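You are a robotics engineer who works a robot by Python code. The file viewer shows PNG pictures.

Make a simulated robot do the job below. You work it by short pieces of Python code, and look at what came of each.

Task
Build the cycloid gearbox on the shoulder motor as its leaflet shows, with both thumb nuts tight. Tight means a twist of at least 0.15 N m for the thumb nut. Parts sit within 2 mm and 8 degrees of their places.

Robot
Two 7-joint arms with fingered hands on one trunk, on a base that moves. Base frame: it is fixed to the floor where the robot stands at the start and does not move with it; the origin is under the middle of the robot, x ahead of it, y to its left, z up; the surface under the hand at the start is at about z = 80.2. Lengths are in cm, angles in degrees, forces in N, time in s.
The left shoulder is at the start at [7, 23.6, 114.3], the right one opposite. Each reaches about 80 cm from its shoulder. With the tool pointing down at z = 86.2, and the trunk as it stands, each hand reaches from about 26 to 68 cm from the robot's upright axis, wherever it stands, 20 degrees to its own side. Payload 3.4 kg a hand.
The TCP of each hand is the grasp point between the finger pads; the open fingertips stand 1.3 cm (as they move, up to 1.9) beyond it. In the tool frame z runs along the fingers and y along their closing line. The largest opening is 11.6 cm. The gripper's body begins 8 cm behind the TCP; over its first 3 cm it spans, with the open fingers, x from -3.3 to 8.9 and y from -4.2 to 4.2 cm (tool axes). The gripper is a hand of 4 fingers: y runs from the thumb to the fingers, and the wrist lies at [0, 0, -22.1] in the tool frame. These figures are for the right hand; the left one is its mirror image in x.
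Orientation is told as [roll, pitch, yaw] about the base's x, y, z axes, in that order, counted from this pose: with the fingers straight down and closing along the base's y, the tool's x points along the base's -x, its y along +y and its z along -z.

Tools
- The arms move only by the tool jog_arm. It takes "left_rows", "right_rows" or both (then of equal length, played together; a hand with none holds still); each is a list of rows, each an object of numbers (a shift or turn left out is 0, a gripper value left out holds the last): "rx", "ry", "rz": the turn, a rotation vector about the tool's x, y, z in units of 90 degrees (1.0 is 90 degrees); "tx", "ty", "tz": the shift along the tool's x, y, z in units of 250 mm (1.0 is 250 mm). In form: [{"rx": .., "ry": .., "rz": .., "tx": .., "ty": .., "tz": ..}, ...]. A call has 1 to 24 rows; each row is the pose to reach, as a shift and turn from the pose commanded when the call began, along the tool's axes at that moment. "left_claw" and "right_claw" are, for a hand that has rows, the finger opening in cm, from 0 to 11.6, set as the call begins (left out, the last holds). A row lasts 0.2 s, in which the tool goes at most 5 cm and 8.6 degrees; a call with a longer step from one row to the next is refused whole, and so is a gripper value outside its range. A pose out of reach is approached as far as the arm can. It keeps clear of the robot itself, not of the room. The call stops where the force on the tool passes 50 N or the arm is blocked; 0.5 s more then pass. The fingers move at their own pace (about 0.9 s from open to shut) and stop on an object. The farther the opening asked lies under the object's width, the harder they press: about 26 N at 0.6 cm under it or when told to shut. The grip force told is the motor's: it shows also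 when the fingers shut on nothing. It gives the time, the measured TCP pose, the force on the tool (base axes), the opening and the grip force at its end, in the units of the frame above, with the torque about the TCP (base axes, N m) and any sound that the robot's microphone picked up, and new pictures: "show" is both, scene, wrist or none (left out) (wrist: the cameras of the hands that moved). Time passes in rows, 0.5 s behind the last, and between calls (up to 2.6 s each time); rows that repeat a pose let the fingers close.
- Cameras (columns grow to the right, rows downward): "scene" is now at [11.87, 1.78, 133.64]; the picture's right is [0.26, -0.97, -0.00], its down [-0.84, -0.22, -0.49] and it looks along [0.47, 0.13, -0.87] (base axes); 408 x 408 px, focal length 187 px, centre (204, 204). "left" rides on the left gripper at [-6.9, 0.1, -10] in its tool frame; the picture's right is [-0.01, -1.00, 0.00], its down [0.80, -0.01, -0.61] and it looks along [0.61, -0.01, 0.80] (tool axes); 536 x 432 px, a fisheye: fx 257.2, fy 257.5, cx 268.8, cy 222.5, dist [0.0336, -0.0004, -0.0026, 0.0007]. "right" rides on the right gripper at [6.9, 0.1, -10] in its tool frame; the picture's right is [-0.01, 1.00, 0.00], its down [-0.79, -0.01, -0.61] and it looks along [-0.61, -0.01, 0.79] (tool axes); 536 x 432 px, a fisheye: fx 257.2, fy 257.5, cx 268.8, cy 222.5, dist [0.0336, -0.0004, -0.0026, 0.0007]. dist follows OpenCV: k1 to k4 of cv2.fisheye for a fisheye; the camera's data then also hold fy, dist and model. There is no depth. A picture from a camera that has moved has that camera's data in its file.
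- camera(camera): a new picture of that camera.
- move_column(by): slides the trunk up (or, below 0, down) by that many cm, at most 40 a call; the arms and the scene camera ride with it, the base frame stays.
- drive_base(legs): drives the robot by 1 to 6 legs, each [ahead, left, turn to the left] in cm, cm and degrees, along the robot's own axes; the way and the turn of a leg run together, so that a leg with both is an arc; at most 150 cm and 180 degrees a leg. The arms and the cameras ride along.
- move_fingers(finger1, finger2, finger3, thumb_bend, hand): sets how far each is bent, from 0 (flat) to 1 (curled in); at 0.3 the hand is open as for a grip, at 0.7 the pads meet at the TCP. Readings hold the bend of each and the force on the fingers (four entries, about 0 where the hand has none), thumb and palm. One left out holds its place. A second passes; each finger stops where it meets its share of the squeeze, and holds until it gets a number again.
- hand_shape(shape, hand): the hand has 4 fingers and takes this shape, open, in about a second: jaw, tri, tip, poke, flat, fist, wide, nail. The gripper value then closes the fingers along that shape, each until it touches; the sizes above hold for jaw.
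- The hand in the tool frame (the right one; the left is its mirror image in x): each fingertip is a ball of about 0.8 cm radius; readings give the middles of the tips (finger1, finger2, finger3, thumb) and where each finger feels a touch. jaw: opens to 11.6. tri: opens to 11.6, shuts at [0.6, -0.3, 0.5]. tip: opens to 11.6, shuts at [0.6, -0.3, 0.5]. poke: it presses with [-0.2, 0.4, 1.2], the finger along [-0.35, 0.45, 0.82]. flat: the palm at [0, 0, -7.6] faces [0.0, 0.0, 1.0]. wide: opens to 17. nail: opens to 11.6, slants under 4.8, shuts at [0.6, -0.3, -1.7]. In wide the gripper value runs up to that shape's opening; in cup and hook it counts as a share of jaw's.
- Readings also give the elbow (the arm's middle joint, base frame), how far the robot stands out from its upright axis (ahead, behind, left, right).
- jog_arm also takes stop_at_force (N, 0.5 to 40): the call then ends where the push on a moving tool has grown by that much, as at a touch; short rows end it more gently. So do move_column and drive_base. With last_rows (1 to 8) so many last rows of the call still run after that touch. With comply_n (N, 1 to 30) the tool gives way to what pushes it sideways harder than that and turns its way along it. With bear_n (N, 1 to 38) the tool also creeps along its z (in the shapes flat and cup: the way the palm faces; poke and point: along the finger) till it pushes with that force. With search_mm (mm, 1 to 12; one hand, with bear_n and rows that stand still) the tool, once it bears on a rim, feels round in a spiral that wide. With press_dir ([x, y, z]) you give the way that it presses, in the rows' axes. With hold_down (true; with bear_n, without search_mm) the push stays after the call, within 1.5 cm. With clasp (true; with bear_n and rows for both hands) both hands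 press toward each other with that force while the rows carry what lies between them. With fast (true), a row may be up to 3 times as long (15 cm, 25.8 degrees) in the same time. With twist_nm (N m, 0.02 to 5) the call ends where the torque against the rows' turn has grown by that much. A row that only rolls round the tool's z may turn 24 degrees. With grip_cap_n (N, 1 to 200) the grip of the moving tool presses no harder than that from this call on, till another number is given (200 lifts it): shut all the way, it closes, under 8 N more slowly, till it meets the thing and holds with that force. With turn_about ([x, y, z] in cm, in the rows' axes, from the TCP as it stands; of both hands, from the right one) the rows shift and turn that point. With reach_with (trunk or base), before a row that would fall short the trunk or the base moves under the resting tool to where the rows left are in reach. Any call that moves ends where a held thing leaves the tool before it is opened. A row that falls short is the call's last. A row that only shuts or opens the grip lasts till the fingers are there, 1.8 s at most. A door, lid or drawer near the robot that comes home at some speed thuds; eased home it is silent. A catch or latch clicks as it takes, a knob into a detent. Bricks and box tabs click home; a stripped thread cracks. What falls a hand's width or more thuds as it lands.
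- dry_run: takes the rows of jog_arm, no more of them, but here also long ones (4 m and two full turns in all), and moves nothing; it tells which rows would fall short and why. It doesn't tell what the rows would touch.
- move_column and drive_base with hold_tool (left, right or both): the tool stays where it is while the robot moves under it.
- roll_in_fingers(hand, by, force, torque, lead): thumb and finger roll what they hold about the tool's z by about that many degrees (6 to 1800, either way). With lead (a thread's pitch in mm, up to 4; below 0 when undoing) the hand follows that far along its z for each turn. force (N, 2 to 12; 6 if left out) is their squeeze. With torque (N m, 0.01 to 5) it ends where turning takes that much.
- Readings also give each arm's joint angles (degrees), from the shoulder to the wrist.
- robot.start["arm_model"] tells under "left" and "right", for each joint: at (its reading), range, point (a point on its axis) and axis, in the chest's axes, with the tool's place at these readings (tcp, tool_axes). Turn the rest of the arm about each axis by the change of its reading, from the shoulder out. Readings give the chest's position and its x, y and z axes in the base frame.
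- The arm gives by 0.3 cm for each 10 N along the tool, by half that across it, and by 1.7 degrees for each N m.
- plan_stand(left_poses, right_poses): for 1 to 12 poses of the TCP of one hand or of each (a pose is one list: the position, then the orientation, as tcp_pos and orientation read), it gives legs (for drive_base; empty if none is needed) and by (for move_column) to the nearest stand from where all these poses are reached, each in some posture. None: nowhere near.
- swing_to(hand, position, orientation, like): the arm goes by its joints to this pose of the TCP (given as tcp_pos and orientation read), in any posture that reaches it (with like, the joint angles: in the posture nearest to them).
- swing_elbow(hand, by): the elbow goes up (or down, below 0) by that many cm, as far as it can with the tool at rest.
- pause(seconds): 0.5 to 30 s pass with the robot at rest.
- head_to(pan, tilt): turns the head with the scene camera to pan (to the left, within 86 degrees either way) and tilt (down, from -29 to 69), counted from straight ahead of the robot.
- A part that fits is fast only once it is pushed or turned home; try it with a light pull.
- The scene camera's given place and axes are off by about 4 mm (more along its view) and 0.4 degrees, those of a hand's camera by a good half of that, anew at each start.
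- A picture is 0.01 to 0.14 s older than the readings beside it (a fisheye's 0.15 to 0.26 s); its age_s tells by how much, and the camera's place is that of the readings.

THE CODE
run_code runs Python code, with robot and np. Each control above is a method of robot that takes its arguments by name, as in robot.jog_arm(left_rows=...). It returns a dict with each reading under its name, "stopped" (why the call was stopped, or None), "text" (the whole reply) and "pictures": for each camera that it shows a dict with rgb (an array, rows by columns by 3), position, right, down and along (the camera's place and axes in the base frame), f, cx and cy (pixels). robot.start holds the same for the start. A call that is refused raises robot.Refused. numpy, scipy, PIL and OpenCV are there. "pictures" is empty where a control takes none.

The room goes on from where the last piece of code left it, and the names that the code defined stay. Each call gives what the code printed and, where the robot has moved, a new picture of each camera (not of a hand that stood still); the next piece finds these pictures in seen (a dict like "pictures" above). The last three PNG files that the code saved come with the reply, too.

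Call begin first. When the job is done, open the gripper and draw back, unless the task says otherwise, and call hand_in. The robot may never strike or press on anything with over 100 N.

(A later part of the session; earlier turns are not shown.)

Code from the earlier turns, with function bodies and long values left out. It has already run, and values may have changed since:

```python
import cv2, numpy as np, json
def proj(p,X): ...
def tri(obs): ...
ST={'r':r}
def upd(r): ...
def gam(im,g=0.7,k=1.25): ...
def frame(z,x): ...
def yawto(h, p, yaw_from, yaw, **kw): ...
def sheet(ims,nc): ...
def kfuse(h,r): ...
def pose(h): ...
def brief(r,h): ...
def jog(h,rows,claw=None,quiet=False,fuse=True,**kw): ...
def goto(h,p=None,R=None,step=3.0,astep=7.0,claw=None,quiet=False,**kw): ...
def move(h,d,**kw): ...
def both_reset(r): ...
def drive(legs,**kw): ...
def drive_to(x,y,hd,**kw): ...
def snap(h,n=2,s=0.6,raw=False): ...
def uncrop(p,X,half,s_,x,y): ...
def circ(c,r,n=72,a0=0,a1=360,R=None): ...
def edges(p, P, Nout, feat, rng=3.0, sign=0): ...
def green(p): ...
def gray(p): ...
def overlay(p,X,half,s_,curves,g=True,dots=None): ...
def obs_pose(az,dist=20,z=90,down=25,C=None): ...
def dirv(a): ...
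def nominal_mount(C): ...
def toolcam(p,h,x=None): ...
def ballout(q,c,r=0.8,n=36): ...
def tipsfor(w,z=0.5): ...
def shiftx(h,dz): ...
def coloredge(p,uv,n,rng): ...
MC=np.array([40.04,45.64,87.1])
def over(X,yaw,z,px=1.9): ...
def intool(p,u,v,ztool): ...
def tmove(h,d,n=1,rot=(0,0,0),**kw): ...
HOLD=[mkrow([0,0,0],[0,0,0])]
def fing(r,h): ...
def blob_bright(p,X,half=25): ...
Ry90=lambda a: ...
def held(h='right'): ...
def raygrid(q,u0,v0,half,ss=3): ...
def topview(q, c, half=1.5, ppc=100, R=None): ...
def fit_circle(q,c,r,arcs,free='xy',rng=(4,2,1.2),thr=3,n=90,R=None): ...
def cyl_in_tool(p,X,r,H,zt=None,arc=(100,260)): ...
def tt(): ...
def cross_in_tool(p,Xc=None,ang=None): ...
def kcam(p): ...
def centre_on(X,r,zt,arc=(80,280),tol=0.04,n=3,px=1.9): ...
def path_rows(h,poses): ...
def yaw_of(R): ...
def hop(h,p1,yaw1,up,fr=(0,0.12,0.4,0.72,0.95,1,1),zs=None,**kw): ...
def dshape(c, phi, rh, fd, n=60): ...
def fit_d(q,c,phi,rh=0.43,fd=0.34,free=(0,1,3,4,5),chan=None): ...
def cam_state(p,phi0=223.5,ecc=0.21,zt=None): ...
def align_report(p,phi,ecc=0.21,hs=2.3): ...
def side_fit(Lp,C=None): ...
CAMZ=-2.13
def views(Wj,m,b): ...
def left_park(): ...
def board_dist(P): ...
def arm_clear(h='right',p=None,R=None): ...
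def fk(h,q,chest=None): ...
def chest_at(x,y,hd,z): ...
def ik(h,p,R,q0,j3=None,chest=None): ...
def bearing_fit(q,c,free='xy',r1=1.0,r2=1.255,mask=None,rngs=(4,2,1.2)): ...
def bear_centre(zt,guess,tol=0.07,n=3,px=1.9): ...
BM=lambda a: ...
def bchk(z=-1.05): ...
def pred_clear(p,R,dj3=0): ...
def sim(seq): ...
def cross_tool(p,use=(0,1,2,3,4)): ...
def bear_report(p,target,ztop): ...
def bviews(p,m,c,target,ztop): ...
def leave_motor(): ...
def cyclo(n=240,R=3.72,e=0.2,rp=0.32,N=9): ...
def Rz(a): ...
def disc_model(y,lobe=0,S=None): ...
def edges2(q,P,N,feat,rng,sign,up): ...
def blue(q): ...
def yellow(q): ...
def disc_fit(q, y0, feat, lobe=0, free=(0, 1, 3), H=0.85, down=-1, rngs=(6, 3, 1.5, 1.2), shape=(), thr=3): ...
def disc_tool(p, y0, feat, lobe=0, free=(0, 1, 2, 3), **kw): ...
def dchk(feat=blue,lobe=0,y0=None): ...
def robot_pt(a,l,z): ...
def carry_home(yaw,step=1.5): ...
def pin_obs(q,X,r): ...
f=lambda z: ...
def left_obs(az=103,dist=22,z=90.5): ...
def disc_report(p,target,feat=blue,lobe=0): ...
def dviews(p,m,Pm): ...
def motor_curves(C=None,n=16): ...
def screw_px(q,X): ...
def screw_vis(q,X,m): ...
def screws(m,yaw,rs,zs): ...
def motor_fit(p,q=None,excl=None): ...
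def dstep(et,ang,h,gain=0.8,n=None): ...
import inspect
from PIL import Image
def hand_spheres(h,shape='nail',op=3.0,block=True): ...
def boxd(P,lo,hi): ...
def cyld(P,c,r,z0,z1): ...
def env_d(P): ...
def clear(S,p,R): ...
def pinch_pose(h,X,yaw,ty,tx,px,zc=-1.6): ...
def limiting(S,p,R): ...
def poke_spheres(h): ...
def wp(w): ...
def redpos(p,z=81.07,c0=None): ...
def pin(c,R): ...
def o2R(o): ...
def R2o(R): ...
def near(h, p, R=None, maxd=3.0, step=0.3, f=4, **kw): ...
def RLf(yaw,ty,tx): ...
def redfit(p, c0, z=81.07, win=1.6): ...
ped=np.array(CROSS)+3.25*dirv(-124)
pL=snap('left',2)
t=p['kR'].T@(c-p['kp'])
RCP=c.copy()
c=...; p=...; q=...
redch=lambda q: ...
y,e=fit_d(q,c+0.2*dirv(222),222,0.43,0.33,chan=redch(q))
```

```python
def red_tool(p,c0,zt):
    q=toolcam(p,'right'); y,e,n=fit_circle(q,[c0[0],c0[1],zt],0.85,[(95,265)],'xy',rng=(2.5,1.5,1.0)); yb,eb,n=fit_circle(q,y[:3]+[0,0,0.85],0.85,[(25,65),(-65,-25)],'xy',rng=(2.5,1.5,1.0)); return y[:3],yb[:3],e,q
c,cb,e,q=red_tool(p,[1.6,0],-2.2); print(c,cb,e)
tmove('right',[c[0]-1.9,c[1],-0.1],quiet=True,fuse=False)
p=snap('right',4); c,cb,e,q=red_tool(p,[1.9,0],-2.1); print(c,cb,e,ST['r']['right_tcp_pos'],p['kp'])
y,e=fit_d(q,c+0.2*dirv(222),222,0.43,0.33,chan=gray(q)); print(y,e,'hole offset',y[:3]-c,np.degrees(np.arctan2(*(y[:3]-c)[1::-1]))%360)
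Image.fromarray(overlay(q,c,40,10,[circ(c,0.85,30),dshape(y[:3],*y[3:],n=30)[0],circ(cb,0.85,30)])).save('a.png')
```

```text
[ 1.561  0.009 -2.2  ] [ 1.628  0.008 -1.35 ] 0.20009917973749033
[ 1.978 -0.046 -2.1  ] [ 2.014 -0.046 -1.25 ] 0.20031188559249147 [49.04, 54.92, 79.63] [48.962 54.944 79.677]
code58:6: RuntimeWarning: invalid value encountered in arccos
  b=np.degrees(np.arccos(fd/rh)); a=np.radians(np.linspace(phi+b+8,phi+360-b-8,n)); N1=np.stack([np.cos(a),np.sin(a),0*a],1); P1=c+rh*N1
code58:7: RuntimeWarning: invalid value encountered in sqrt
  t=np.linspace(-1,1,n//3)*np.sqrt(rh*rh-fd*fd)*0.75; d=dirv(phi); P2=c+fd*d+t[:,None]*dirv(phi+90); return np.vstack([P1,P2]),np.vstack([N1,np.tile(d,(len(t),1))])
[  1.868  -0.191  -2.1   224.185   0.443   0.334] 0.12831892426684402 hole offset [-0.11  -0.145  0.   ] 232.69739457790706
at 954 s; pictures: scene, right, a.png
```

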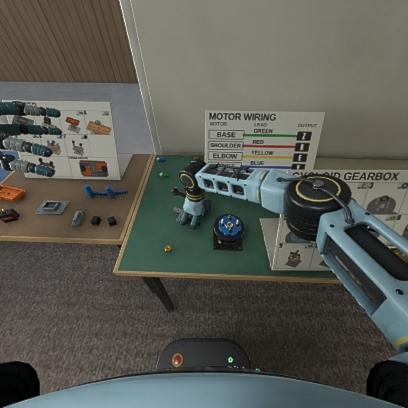

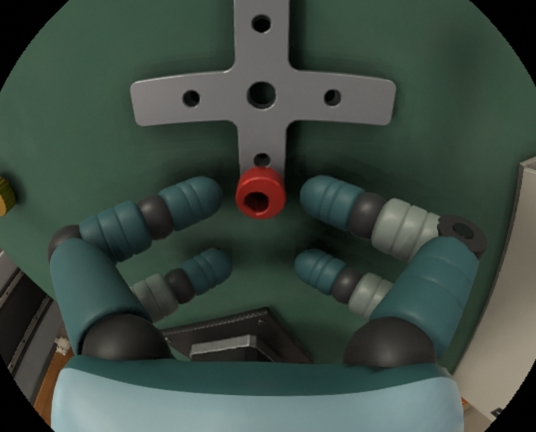

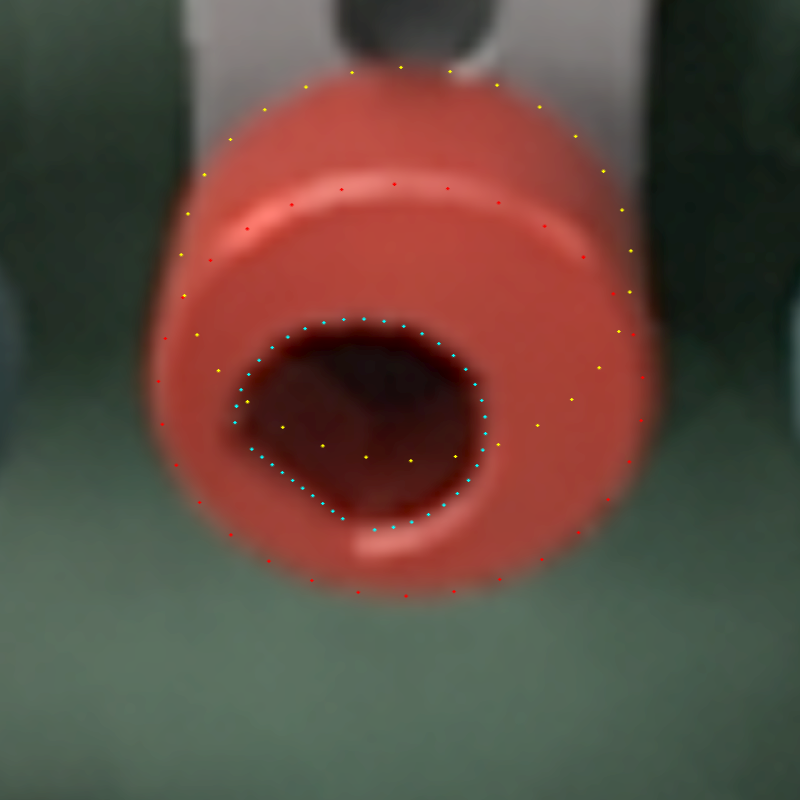

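```python
tmove('right',[0.08,-0.03,0],quiet=True,fuse=False)
p=snap('right',3); c,cb,e,q=red_tool(p,[1.9,0],-2.1); print(c,cb,e)
if abs(c[0]-1.9)>0.06:
    tmove('right',[np.clip(c[0]-1.9,-.2,.2),0,0],quiet=True,fuse=False); p=snap('right',3); c,cb,e,q=red_tool(p,[1.9,0],-2.1); print(c,cb,e)
r=jog('right',HOLD*12,claw=0,grip_cap_n=1.5); print(r['right_finger forces'],r['right_fingertips'])
p=snap('right',3); c,cb,e,q=red_tool(p,[1.9,0],-2.1); print(c,cb,e); ims=[overlay(q,c,40,7,[circ(c,0.85,30),circ(cb,0.85,30)])]
r=tmove('right',[0,0,-1.0],n=4); print(r['right_finger forces'])
p=snap('right',4); c,cb,e,q=red_tool(p,[1.9,0],-2.1); print(c,cb,e)
y,e=fit_d(q,c+0.2*dirv(224),224,0.44,0.33,free=(0,1,3),chan=gray(q)); print(y,e,y[:3]-c)
ims+=[overlay(q,c,40,7,[circ(c,0.85,30),circ(cb,0.85,30),dshape(y[:3],*y[3:],n=30)[0]])]
Image.fromarray(sheet(ims,2)).save('a.png')
```

```text
[ 1.894 -0.015 -2.1  ] [ 1.929 -0.021 -1.25 ] 0.10295672013667483
t=958.2 stop=None pos=[49.09, 55.1, 79.71] ori=[0.1, 0.2, -124.0] F=[0.7, -0.4, -0.2] T=[-0.01, 0.01, 0.0] w=0.81 gf=1.7
    right_mean force : [-0.09, -0.1, -0.09]
    right_touch : [[1.95, 0.87, -1.82], None, None, [1.9, -0.74, -1.68]]
    stops so far : 1, the hardest at 51 N
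[1.9, 0.0, 0.0, 0.0, 1.7, 0.0] [[1.91, 1.66, -1.81], [-1.93, 0.71, -1.78], [-1.93, -0.72, -1.81], [1.88, -1.43, -1.71]]
[ 1.872  0.047 -2.1  ] [ 1.929  0.047 -1.25 ] 0.20162742131203015
t=960.0 stop=None pos=[49.12, 55.14, 80.62] ori=[0.1, 0.2, -124.0] F=[0.9, -0.9, 0.2] T=[0.0, -0.04, -0.01] w=0.81 gf=1.7
    right_touch : [[1.93, 0.92, -1.9], None, None, [1.96, -0.72, -1.67]]
    stops so far : 1, the hardest at 51 N
[1.8, 0.1, 0.0, 0.0, 1.8, 0.0]
[ 1.871  0.047 -2.1  ] [ 1.936  0.049 -1.25 ] 0.10493149942519113
[  1.785  -0.103  -2.1   224.462   0.44    0.33 ] 0.30384874982369514 [-0.086 -0.15   0.   ]
at 961 s; pictures: scene, right, a.png
```

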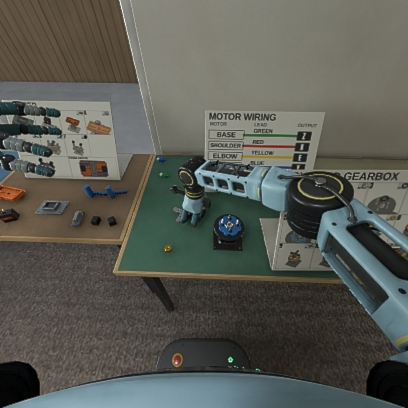

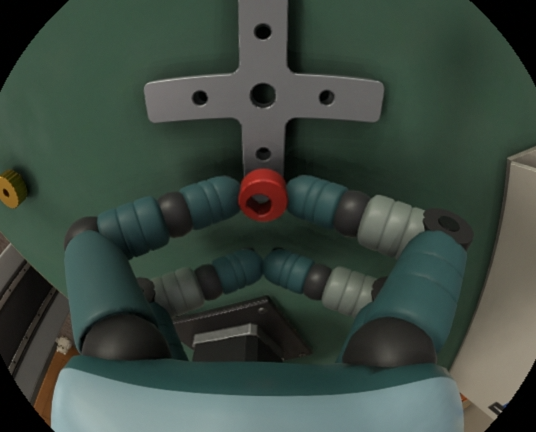

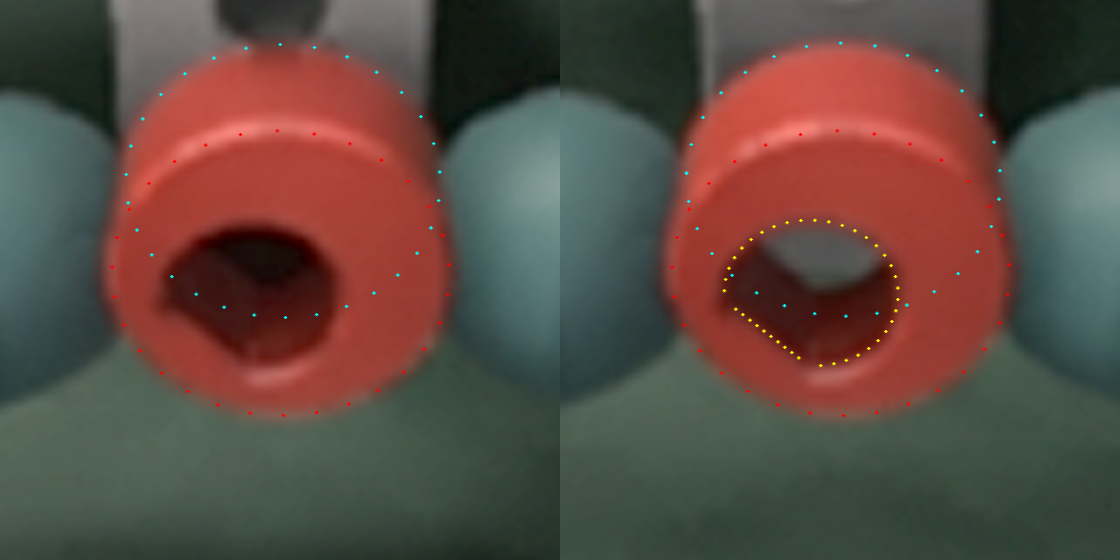

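```python
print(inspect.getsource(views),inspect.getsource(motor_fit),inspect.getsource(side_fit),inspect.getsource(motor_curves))
HOLE=np.array([1.77,-0.1,0]); YW=-55.1; RW=o2R([0,0,YW])
def overm(z,hole=HOLE,R=RW):
    p=np.array([MC[0],MC[1],0])-R@hole; p[2]=z; return p
goto('right',pose('right')[0]+[0,0,11.5],step=1.2,quiet=True); print(ST['r']['right_finger forces'])
goto('right',overm(92),RW,step=1.2,astep=4,quiet=True); print(ST['r']['right_finger forces']); arm_clear('right')
left_obs()
near('right',overm(89.9),RW,step=0.4,f=0)
p=snap('right',4); c,cb,e,q=red_tool(p,[1.9,0],-2.1); print(c,cb,e)
m,e,n,P=motor_fit(p); print(m,e,n,'togo',p['kR'].T@(m+[0,0,2.3]-p['kp'])-(cb+0.19*dirv(224.5)))
```

```text
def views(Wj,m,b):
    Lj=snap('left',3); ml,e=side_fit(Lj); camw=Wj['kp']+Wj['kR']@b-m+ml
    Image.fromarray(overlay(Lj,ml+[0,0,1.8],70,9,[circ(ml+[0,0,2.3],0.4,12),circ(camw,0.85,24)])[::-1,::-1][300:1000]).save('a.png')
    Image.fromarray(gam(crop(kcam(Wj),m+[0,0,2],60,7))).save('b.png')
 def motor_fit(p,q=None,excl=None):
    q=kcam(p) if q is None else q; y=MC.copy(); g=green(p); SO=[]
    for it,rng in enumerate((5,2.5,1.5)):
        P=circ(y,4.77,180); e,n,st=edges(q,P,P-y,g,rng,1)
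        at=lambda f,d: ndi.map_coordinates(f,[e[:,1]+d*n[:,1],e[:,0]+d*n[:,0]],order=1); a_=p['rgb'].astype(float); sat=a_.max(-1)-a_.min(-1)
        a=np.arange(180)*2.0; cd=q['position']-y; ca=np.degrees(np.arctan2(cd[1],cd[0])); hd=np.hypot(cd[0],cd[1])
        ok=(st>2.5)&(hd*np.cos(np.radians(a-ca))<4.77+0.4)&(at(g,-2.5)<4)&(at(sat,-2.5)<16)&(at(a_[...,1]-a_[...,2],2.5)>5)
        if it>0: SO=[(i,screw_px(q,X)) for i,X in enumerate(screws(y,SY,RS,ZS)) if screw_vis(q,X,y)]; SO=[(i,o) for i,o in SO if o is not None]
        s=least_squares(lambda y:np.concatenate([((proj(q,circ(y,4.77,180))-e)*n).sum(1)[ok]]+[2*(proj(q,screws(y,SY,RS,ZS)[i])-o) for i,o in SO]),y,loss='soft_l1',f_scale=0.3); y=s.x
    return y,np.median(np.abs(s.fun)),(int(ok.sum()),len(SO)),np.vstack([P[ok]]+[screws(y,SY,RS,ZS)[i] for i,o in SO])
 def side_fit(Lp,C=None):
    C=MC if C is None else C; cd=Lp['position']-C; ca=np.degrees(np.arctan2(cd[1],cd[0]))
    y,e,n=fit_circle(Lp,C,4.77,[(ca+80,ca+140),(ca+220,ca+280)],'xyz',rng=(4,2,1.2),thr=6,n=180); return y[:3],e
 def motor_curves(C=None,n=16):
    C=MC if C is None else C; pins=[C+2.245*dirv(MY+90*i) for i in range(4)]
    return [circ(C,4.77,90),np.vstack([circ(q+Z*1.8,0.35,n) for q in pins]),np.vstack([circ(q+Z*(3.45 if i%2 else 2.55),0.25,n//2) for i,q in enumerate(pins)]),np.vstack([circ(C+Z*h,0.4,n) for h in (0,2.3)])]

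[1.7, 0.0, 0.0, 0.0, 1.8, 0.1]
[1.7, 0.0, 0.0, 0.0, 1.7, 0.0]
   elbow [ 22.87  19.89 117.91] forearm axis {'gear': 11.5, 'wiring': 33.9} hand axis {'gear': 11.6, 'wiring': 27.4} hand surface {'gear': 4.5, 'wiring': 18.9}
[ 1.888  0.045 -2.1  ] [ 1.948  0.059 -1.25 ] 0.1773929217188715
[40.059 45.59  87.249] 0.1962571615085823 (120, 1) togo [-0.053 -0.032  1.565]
at 973 s; pictures: scene, right, left
```

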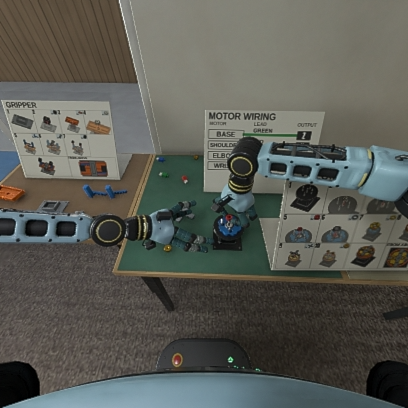

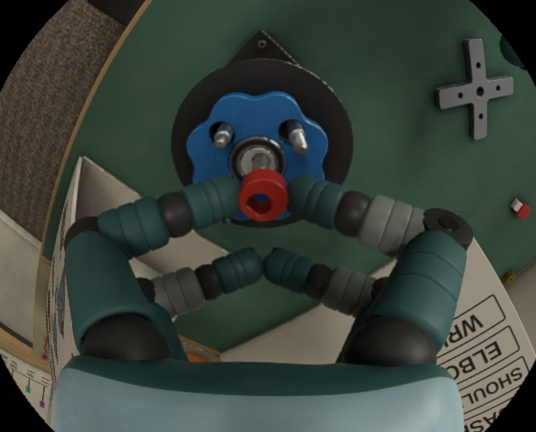

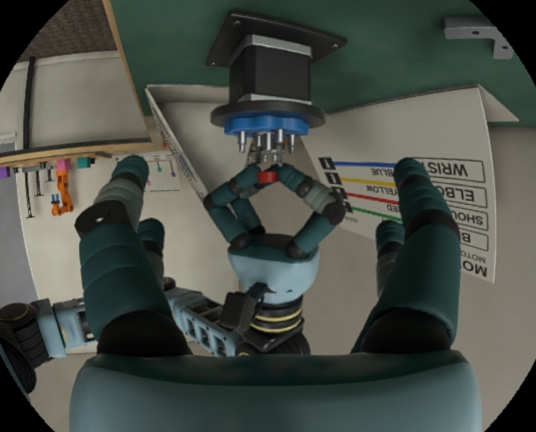

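```python
def red_report(n=4):
    p=snap('right',n); c,cb,e,q=red_tool(p,[1.9,0.04],-2.1); m,e2,n_,P=motor_fit(p); ctr=(c+cb)/2; ctr[2]=-1.25
    go=p['kR'].T@(m+[0,0,2.3]-p['kp'])-(ctr+0.19*dirv(224.5)); d=p['kR']@dirv(224.5)
    print('top',c,'bot',cb,'motor',m,round(e2,2),n_,'| to go',go,'flat',np.degrees(np.arctan2(d[1],d[0])).round(1),ST['r']['right_finger forces']); return p,m,ctr,go
r=tmove('right',[-0.02,-0.02,1.2],n=5,quiet=True,stop_at_force=3)
p,m,b,go=red_report(); views(p,m,b)
```

```text
top [ 1.888  0.053 -2.1  ] bot [ 1.951  0.06  -1.25 ] motor [40.035 45.613 87.207] 0.2 (122, 1) | to go [0.03  0.017 0.393] flat -99.6 [1.7, 0.1, 0.1, 0.0, 1.8, 0.1]
at 976 s; pictures: scene, right, a.png, b.png
```

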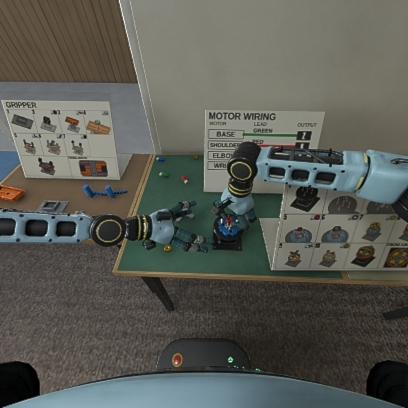

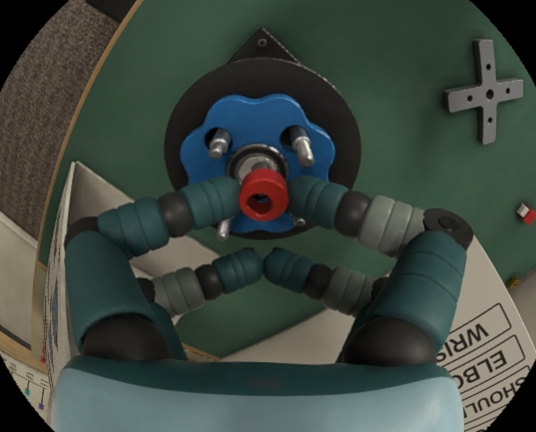

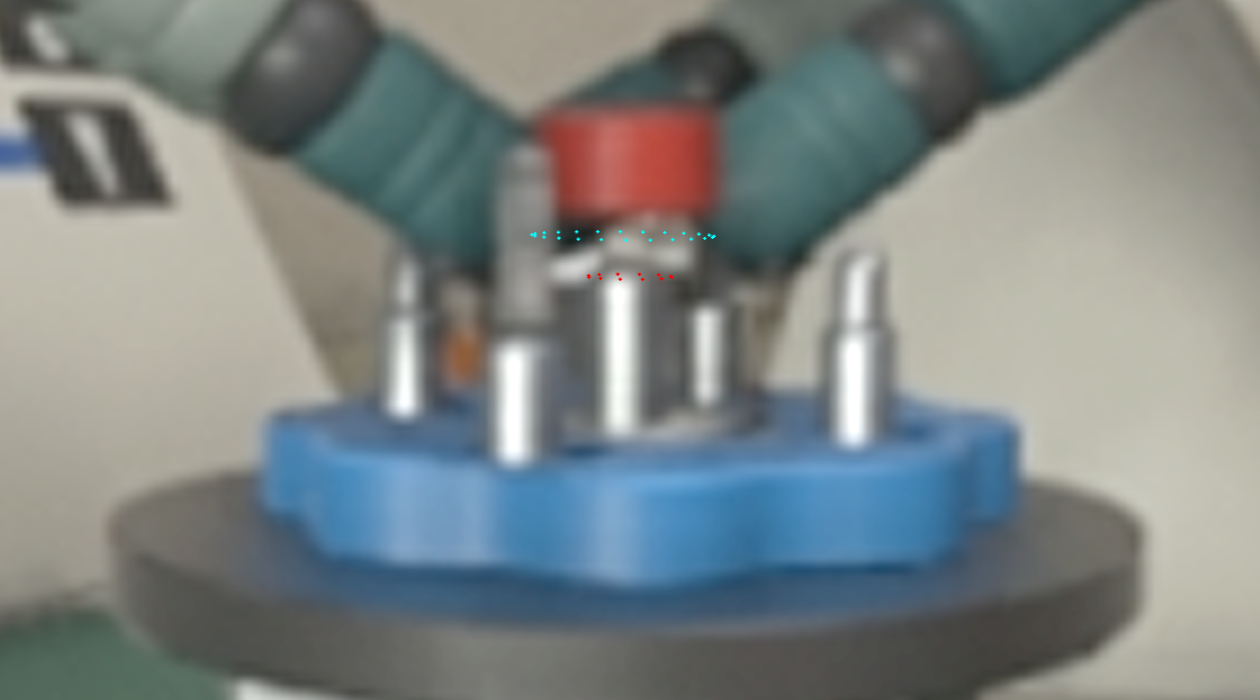

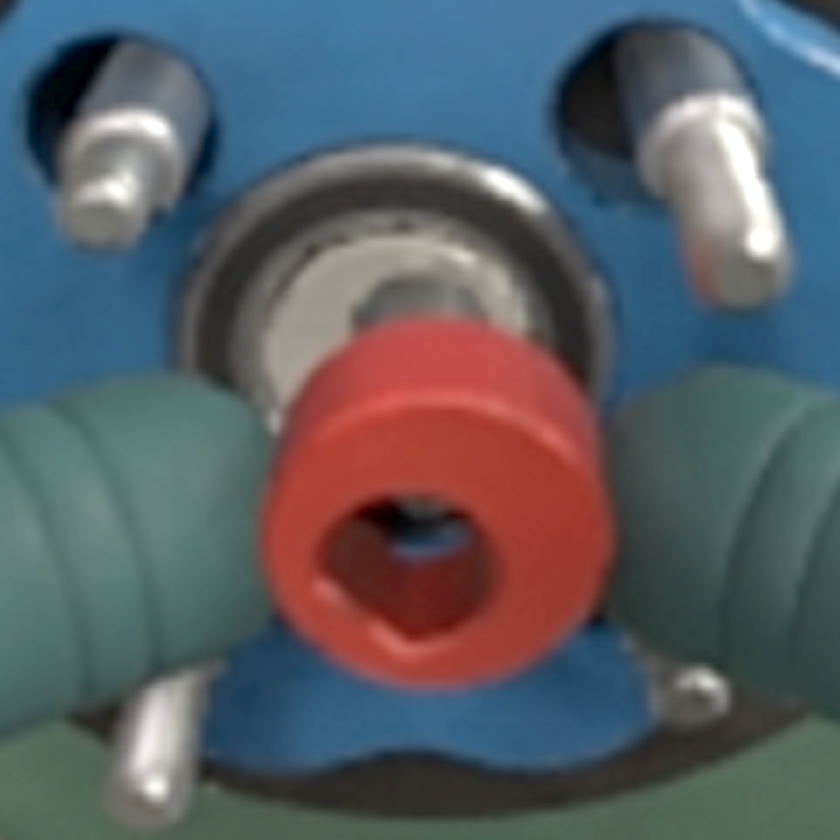

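```python
r=tmove('right',[0.02,0.01,0.3],n=3,quiet=True,fuse=False)
p,m,b,go=red_report()
lat=np.clip(go[:2],-.08,.08)*(np.abs(go[:2])>0.035)
r=tmove('right',[lat[0],lat[1],0.3],n=3,quiet=True,fuse=False); print(r['right_wrist_force'])
p,m,b,go=red_report(); views(p,m,b)
```

```text
top [ 1.887  0.053 -2.1  ] bot [ 1.956  0.059 -1.25 ] motor [40.03  45.647 87.141] 0.2 (123, 1) | to go [0.039 0.023 0.158] flat -99.6 [1.7, 0.0, 0.1, 0.1, 1.8, 0.0]
[-0.9, -0.1, 0.0]
top [ 1.889  0.053 -2.1  ] bot [ 1.957  0.067 -1.25 ] motor [40.117 45.686 87.131] 0.2 (119, 1) | to go [-0.018  0.113 -0.132] flat -99.6 [1.8, 0.0, 0.0, 0.1, 1.7, 0.0]
at 980 s; pictures: scene, right, a.png, b.png
```

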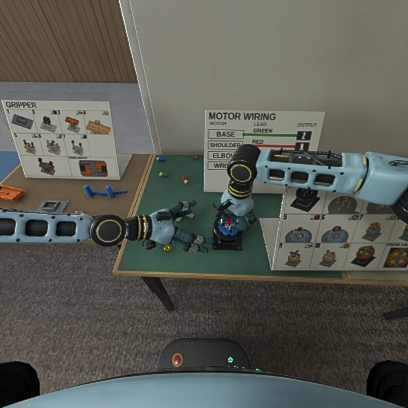

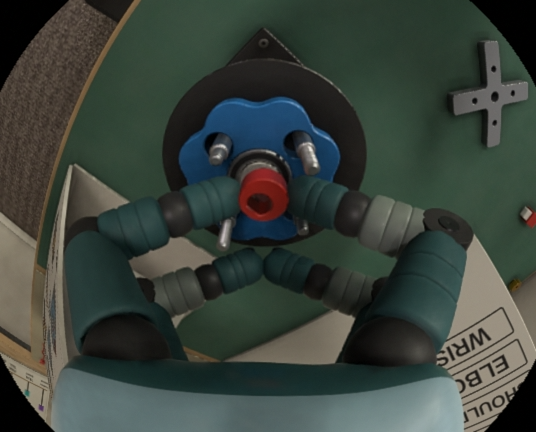

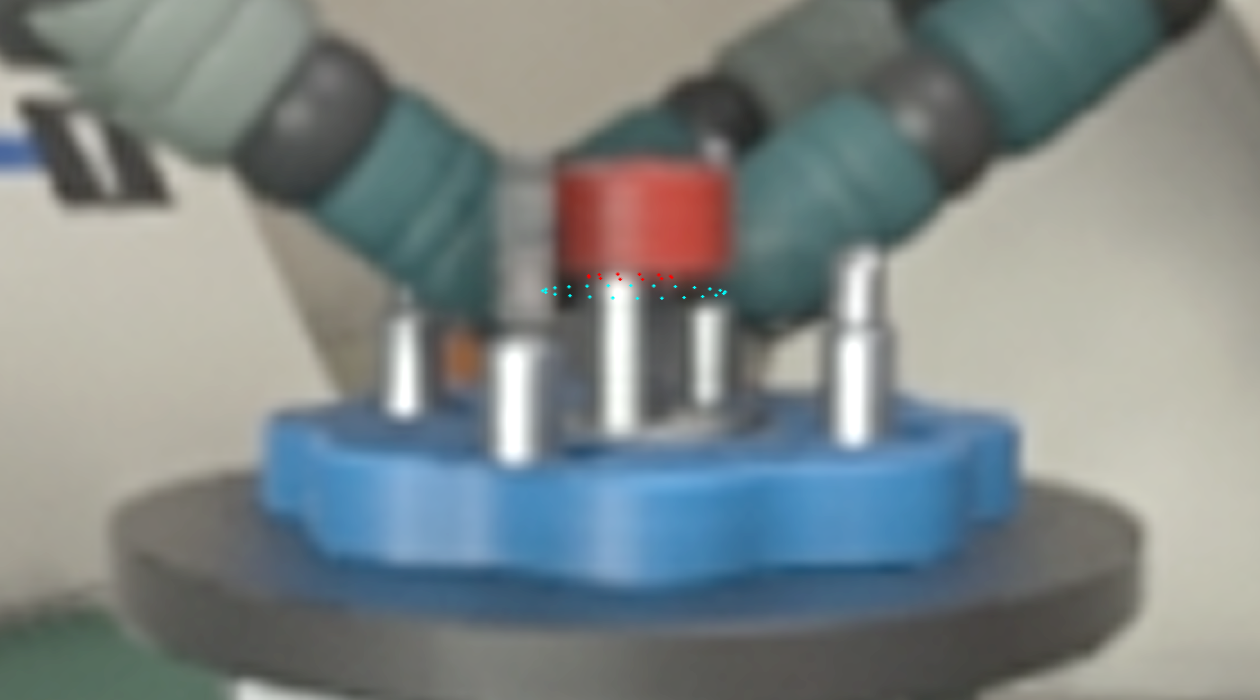

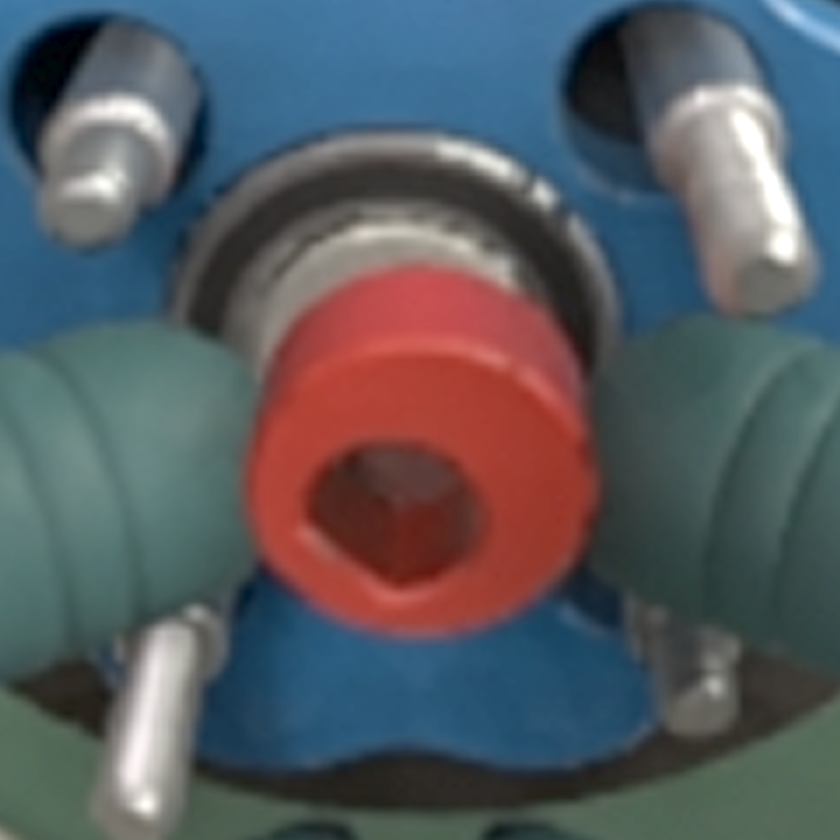

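```python
r=tmove('right',[0,0.09,0],n=1,quiet=True,fuse=False)
p,m,b,go=red_report()
if np.hypot(*go[:2])>0.05:
    tmove('right',[np.clip(go[0],-.1,.1),np.clip(go[1],-.1,.1),0],quiet=True,fuse=False); p,m,b,go=red_report()
if np.hypot(*go[:2])<0.06:
    r=tmove('right',[0,0,0.2],n=2,quiet=True,fuse=False); print(r['right_wrist_force'])
    p,m,b,go=red_report()
views(p,m,b)
```

```text
top [ 1.868  0.051 -2.1  ] bot [ 1.932  0.054 -1.25 ] motor [40.081 45.628 87.174] 0.2 (116, 1) | to go [-0.023 -0.032 -0.175] flat -99.6 [1.6, 0.0, 0.0, 0.0, 2.0, 0.0]
[0.6, -0.2, 1.4]
top [ 1.848  0.15  -2.1  ] bot [ 1.889  0.067 -1.25 ] motor [40.063 45.573 87.256] 0.21 (109, 1) | to go [-0.026 -0.135 -0.457] flat -99.6 [2.0, 0.0, 0.0, 0.1, 1.5, 0.0]
at 983 s; pictures: scene, right, a.png, b.png
```

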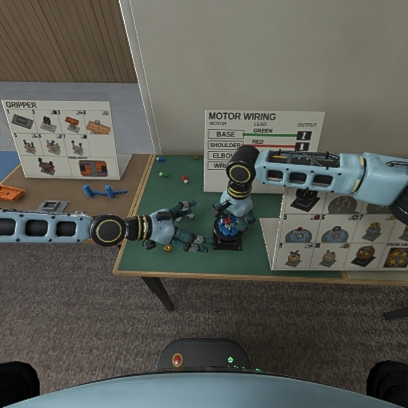

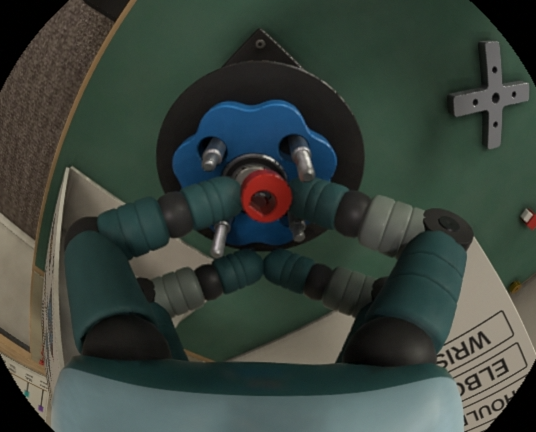

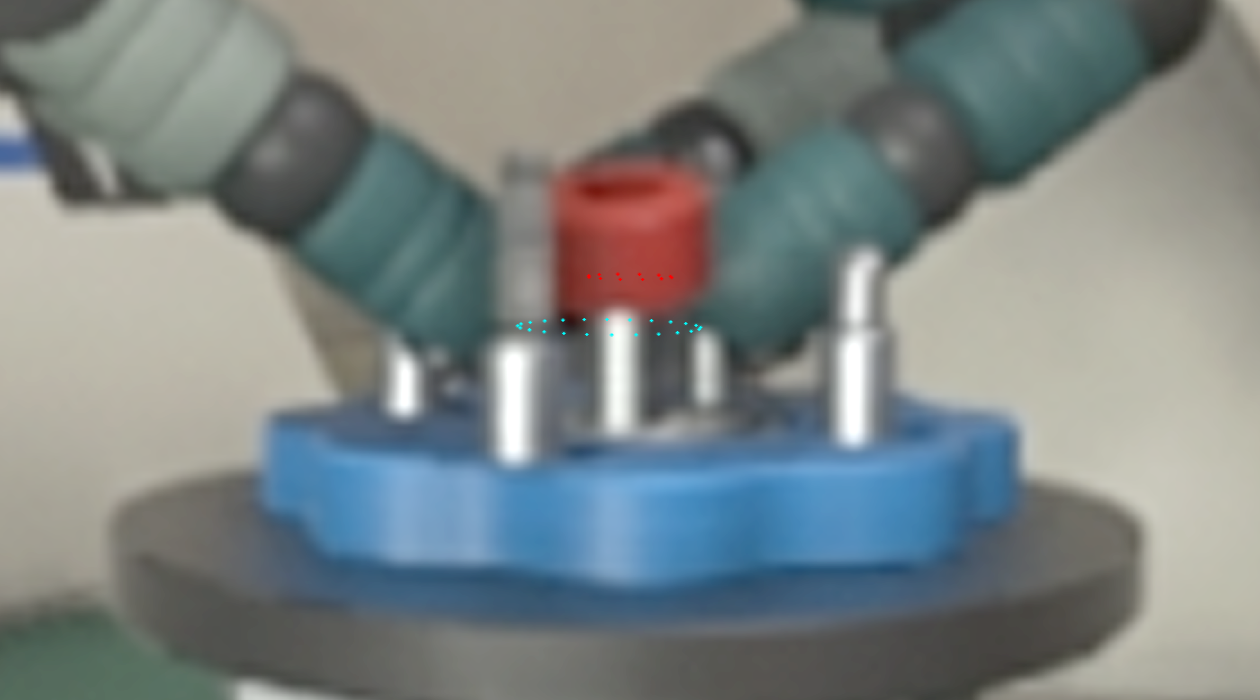

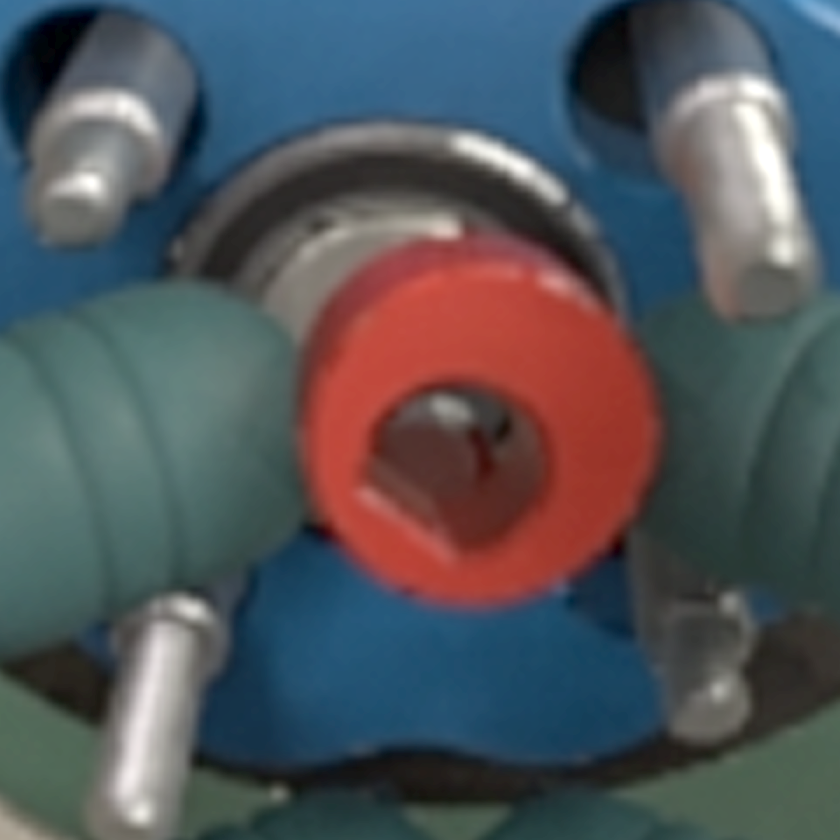

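```python
def mtool(p):
    m,e2,n_,P=motor_fit(p); return m,p['kR'].T@(m+[0,0,2.3]-p['kp'])
r=tmove('right',[-0.1,-0.1,0],n=3,quiet=True,fuse=False); print(r['right_wrist_force'],r['right_finger forces'],r.get('right_touch'))
p=snap('right',4); m,mt=mtool(p); print(m,mt); views(p,m,b)
```

```text
[0.2, 0.7, -0.7] [1.8, 0.0, 0.0, 0.0, 1.8, 0.1] [[1.88, 0.98, -1.76], None, None, [1.86, -0.68, -1.83]]
[40.022 45.572 87.14 ] [ 1.829 -0.094 -1.591]
at 985 s; pictures: scene, a.png, b.png
```

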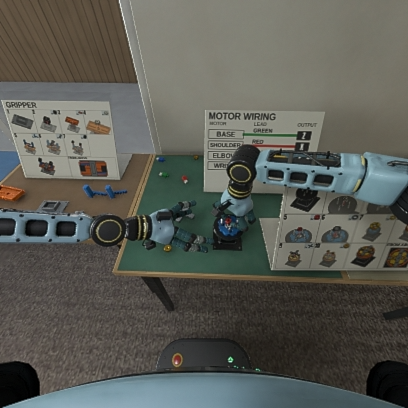

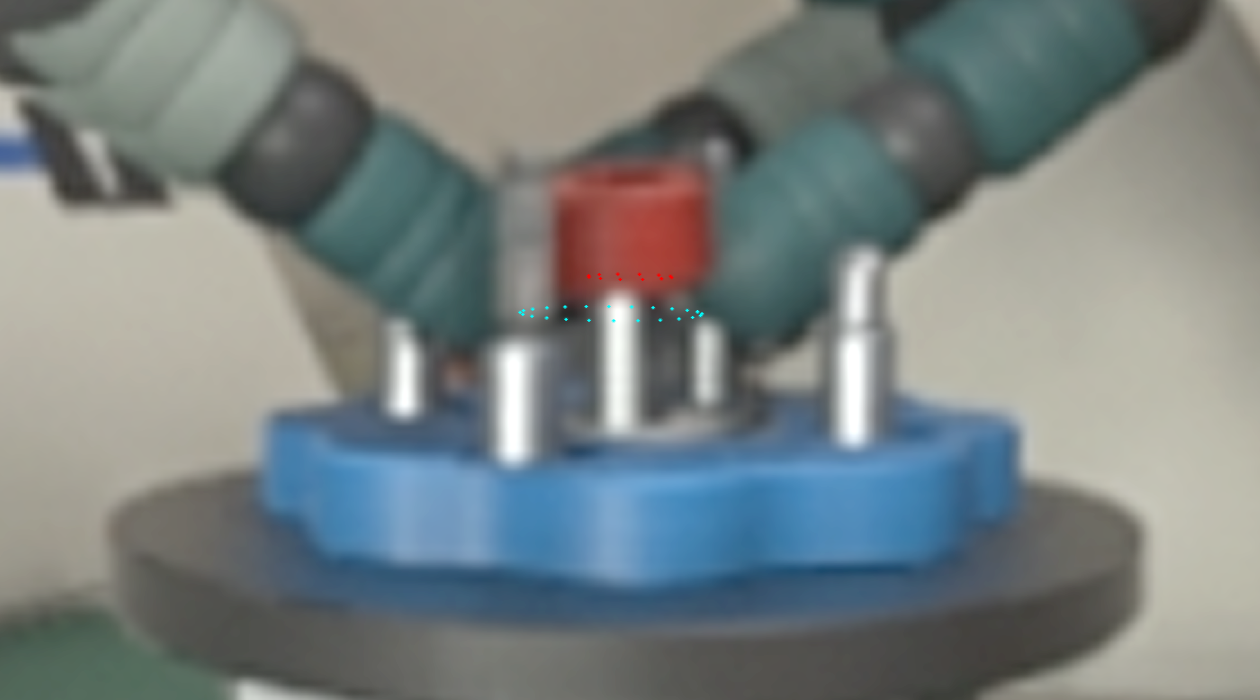

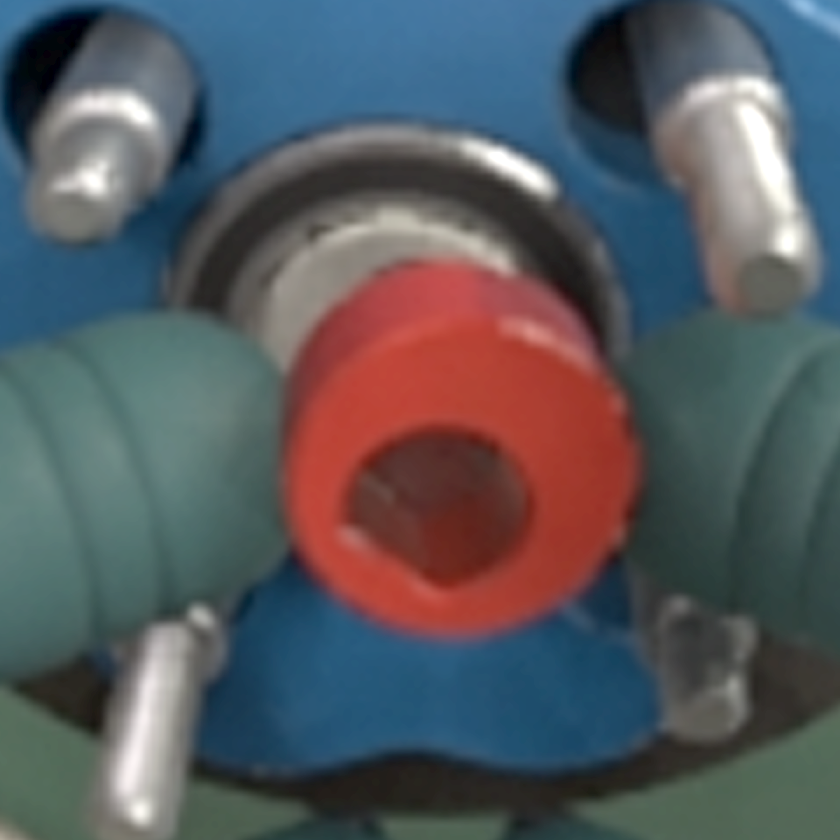

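```python
r=tmove('right',[0.0,-0.06,0.0],n=1,quiet=True,fuse=False)
r=tmove('right',[0.0,0,0.18],n=3,quiet=True,fuse=False); print(r['right_wrist_force'],r['right_finger forces'],r.get('right_touch'))
p=snap('right',4); m,mt=mtool(p); print(m,mt); views(p,m,b)
```

```text
t=987.6 stop=stopped in row 3 (right hand): the held thing left the tool; the commanded pose is now the measured one pos=[40.92, 44.06, 87.67] ori=[0.1, 0.2, -55.1] F=[-0.7, -0.1, 1.1] T=[0.02, -0.01, -0.03] w=0.09 gf=1.0
    right_touch : [[1.75, 0.39, -1.67], None, None, [1.74, -0.35, -1.77]]
    stops so far : 1, the hardest at 51 N
    stopped in row 3 (right hand) : the held thing left the tool; the commanded pose is now the measured one
[-0.7, -0.1, 1.1] [1.6, 0.0, 0.0, 0.0, 1.9, 0.0] [[1.75, 0.39, -1.67], None, None, [1.74, -0.35, -1.77]]
[39.884 45.555 87.221] [ 1.825  0.009 -1.844]
at 989 s; pictures: scene, right, a.png, b.png
```

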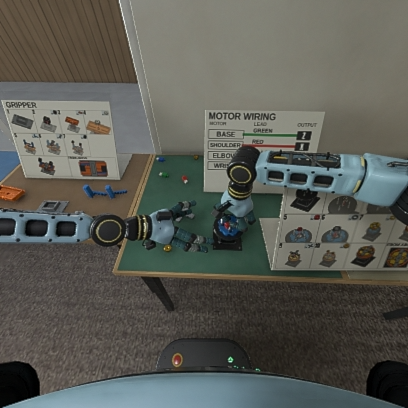

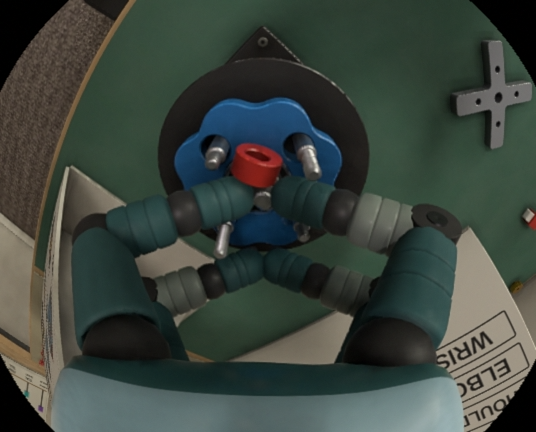

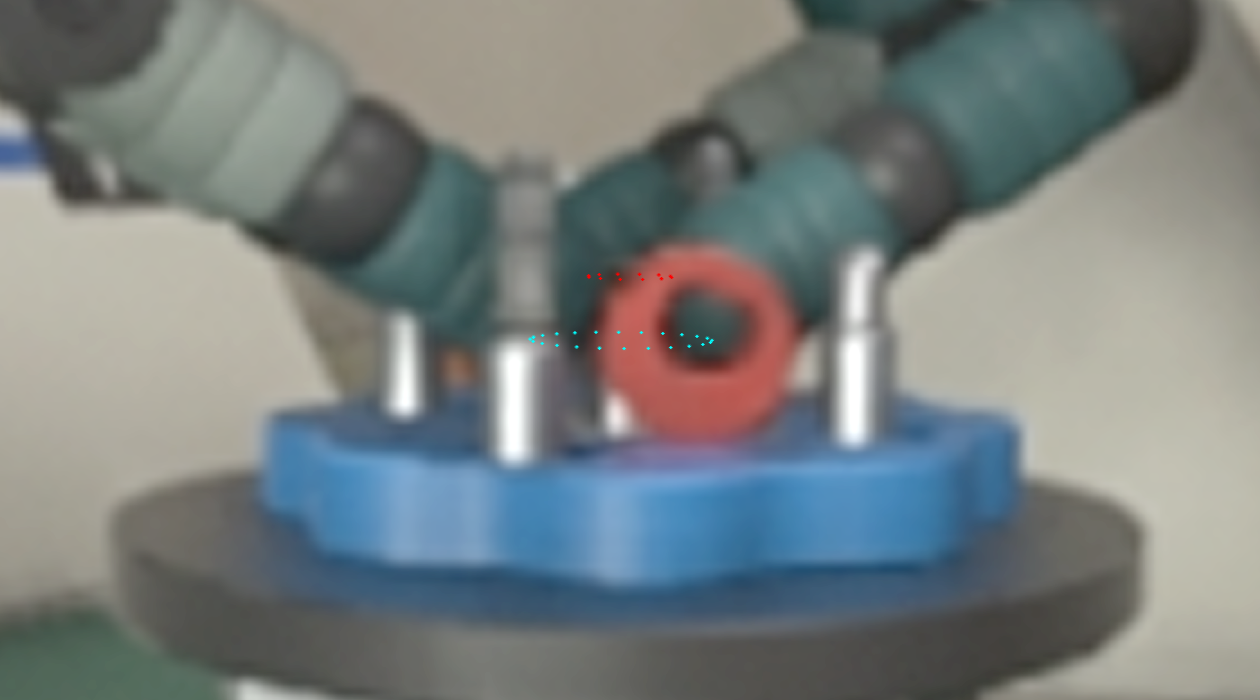

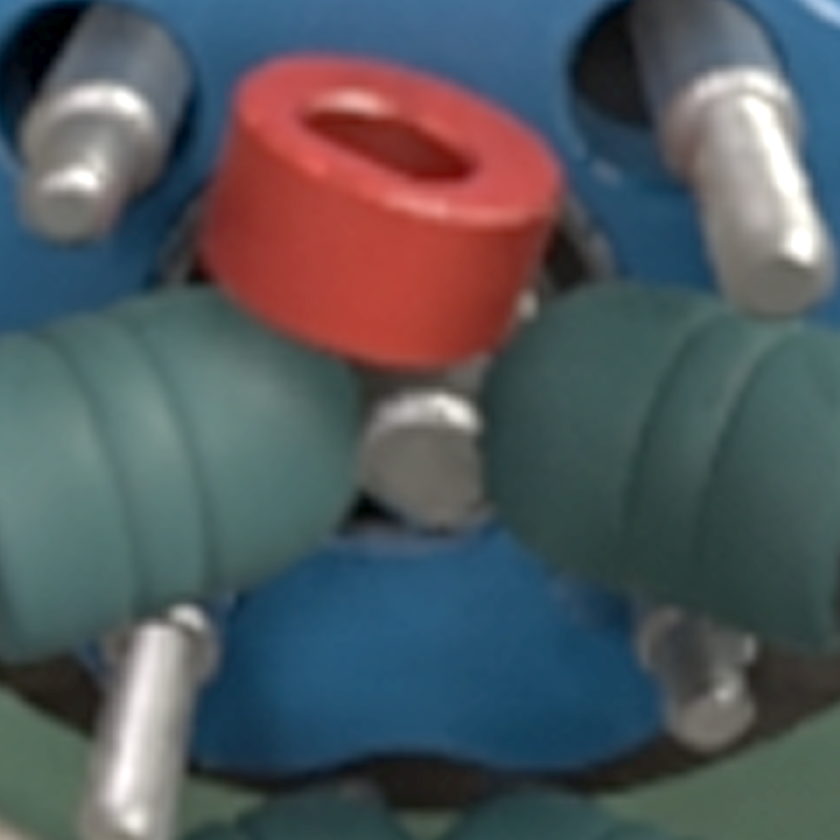

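```python
Lj=snap('left',3); ml,e=side_fit(Lj); qW=kcam(p)
def cylpts(y,n=48):
    a=np.array([np.cos(np.radians(y[4]))*np.cos(np.radians(y[3])),np.cos(np.radians(y[4]))*np.sin(np.radians(y[3])),np.sin(np.radians(y[4]))]); F=frame(a,[0,0,1])
    return circ(y[:3]+0.425*a,0.85,n,R=F),circ(y[:3]-0.425*a,0.85,n,R=F)
# outer face centre seen in both crops
uW=proj(qW,m+[0,0,2])+(np.array([400,137])/7-60)
uL=proj(Lj,ml+[0,0,1.8])+(np.array([1260-697,1260-(343+300)])/9-70)
L2=dict(Lj); L2['position']=Lj['position']-ml+m
f0=tri([(qW,*uW),(L2,*uL)]); print(f0)
f0=f0[0] if isinstance(f0,tuple) else f0
d=f0-m; print('outer face centre rel motor',d,np.hypot(d[0],d[1]),np.degrees(np.arctan2(d[1],d[0])))
ims=[]
for az,el in((138,0),(138,-8)):
    a=dirv(az)*np.cos(np.radians(el))+[0,0,np.sin(np.radians(el))]; y=np.r_[f0-0.425*a,az,el]
    ims+=[overlay(qW,y[:3],40,6,cylpts(y)),overlay(L2,y[:3],24,10,cylpts(y))[::-1,::-1]]
Image.fromarray(sheet(ims,2)).save('a.png')
```

```text
(array([38.972, 46.771, 89.025]), [array([0.7, 0.3]), array([-0.3, -0.1])])
outer face centre rel motor [-0.912  1.216  1.804] 1.5200623049516082 126.87063604604855
at 989 s; pictures: scene, a.png
```

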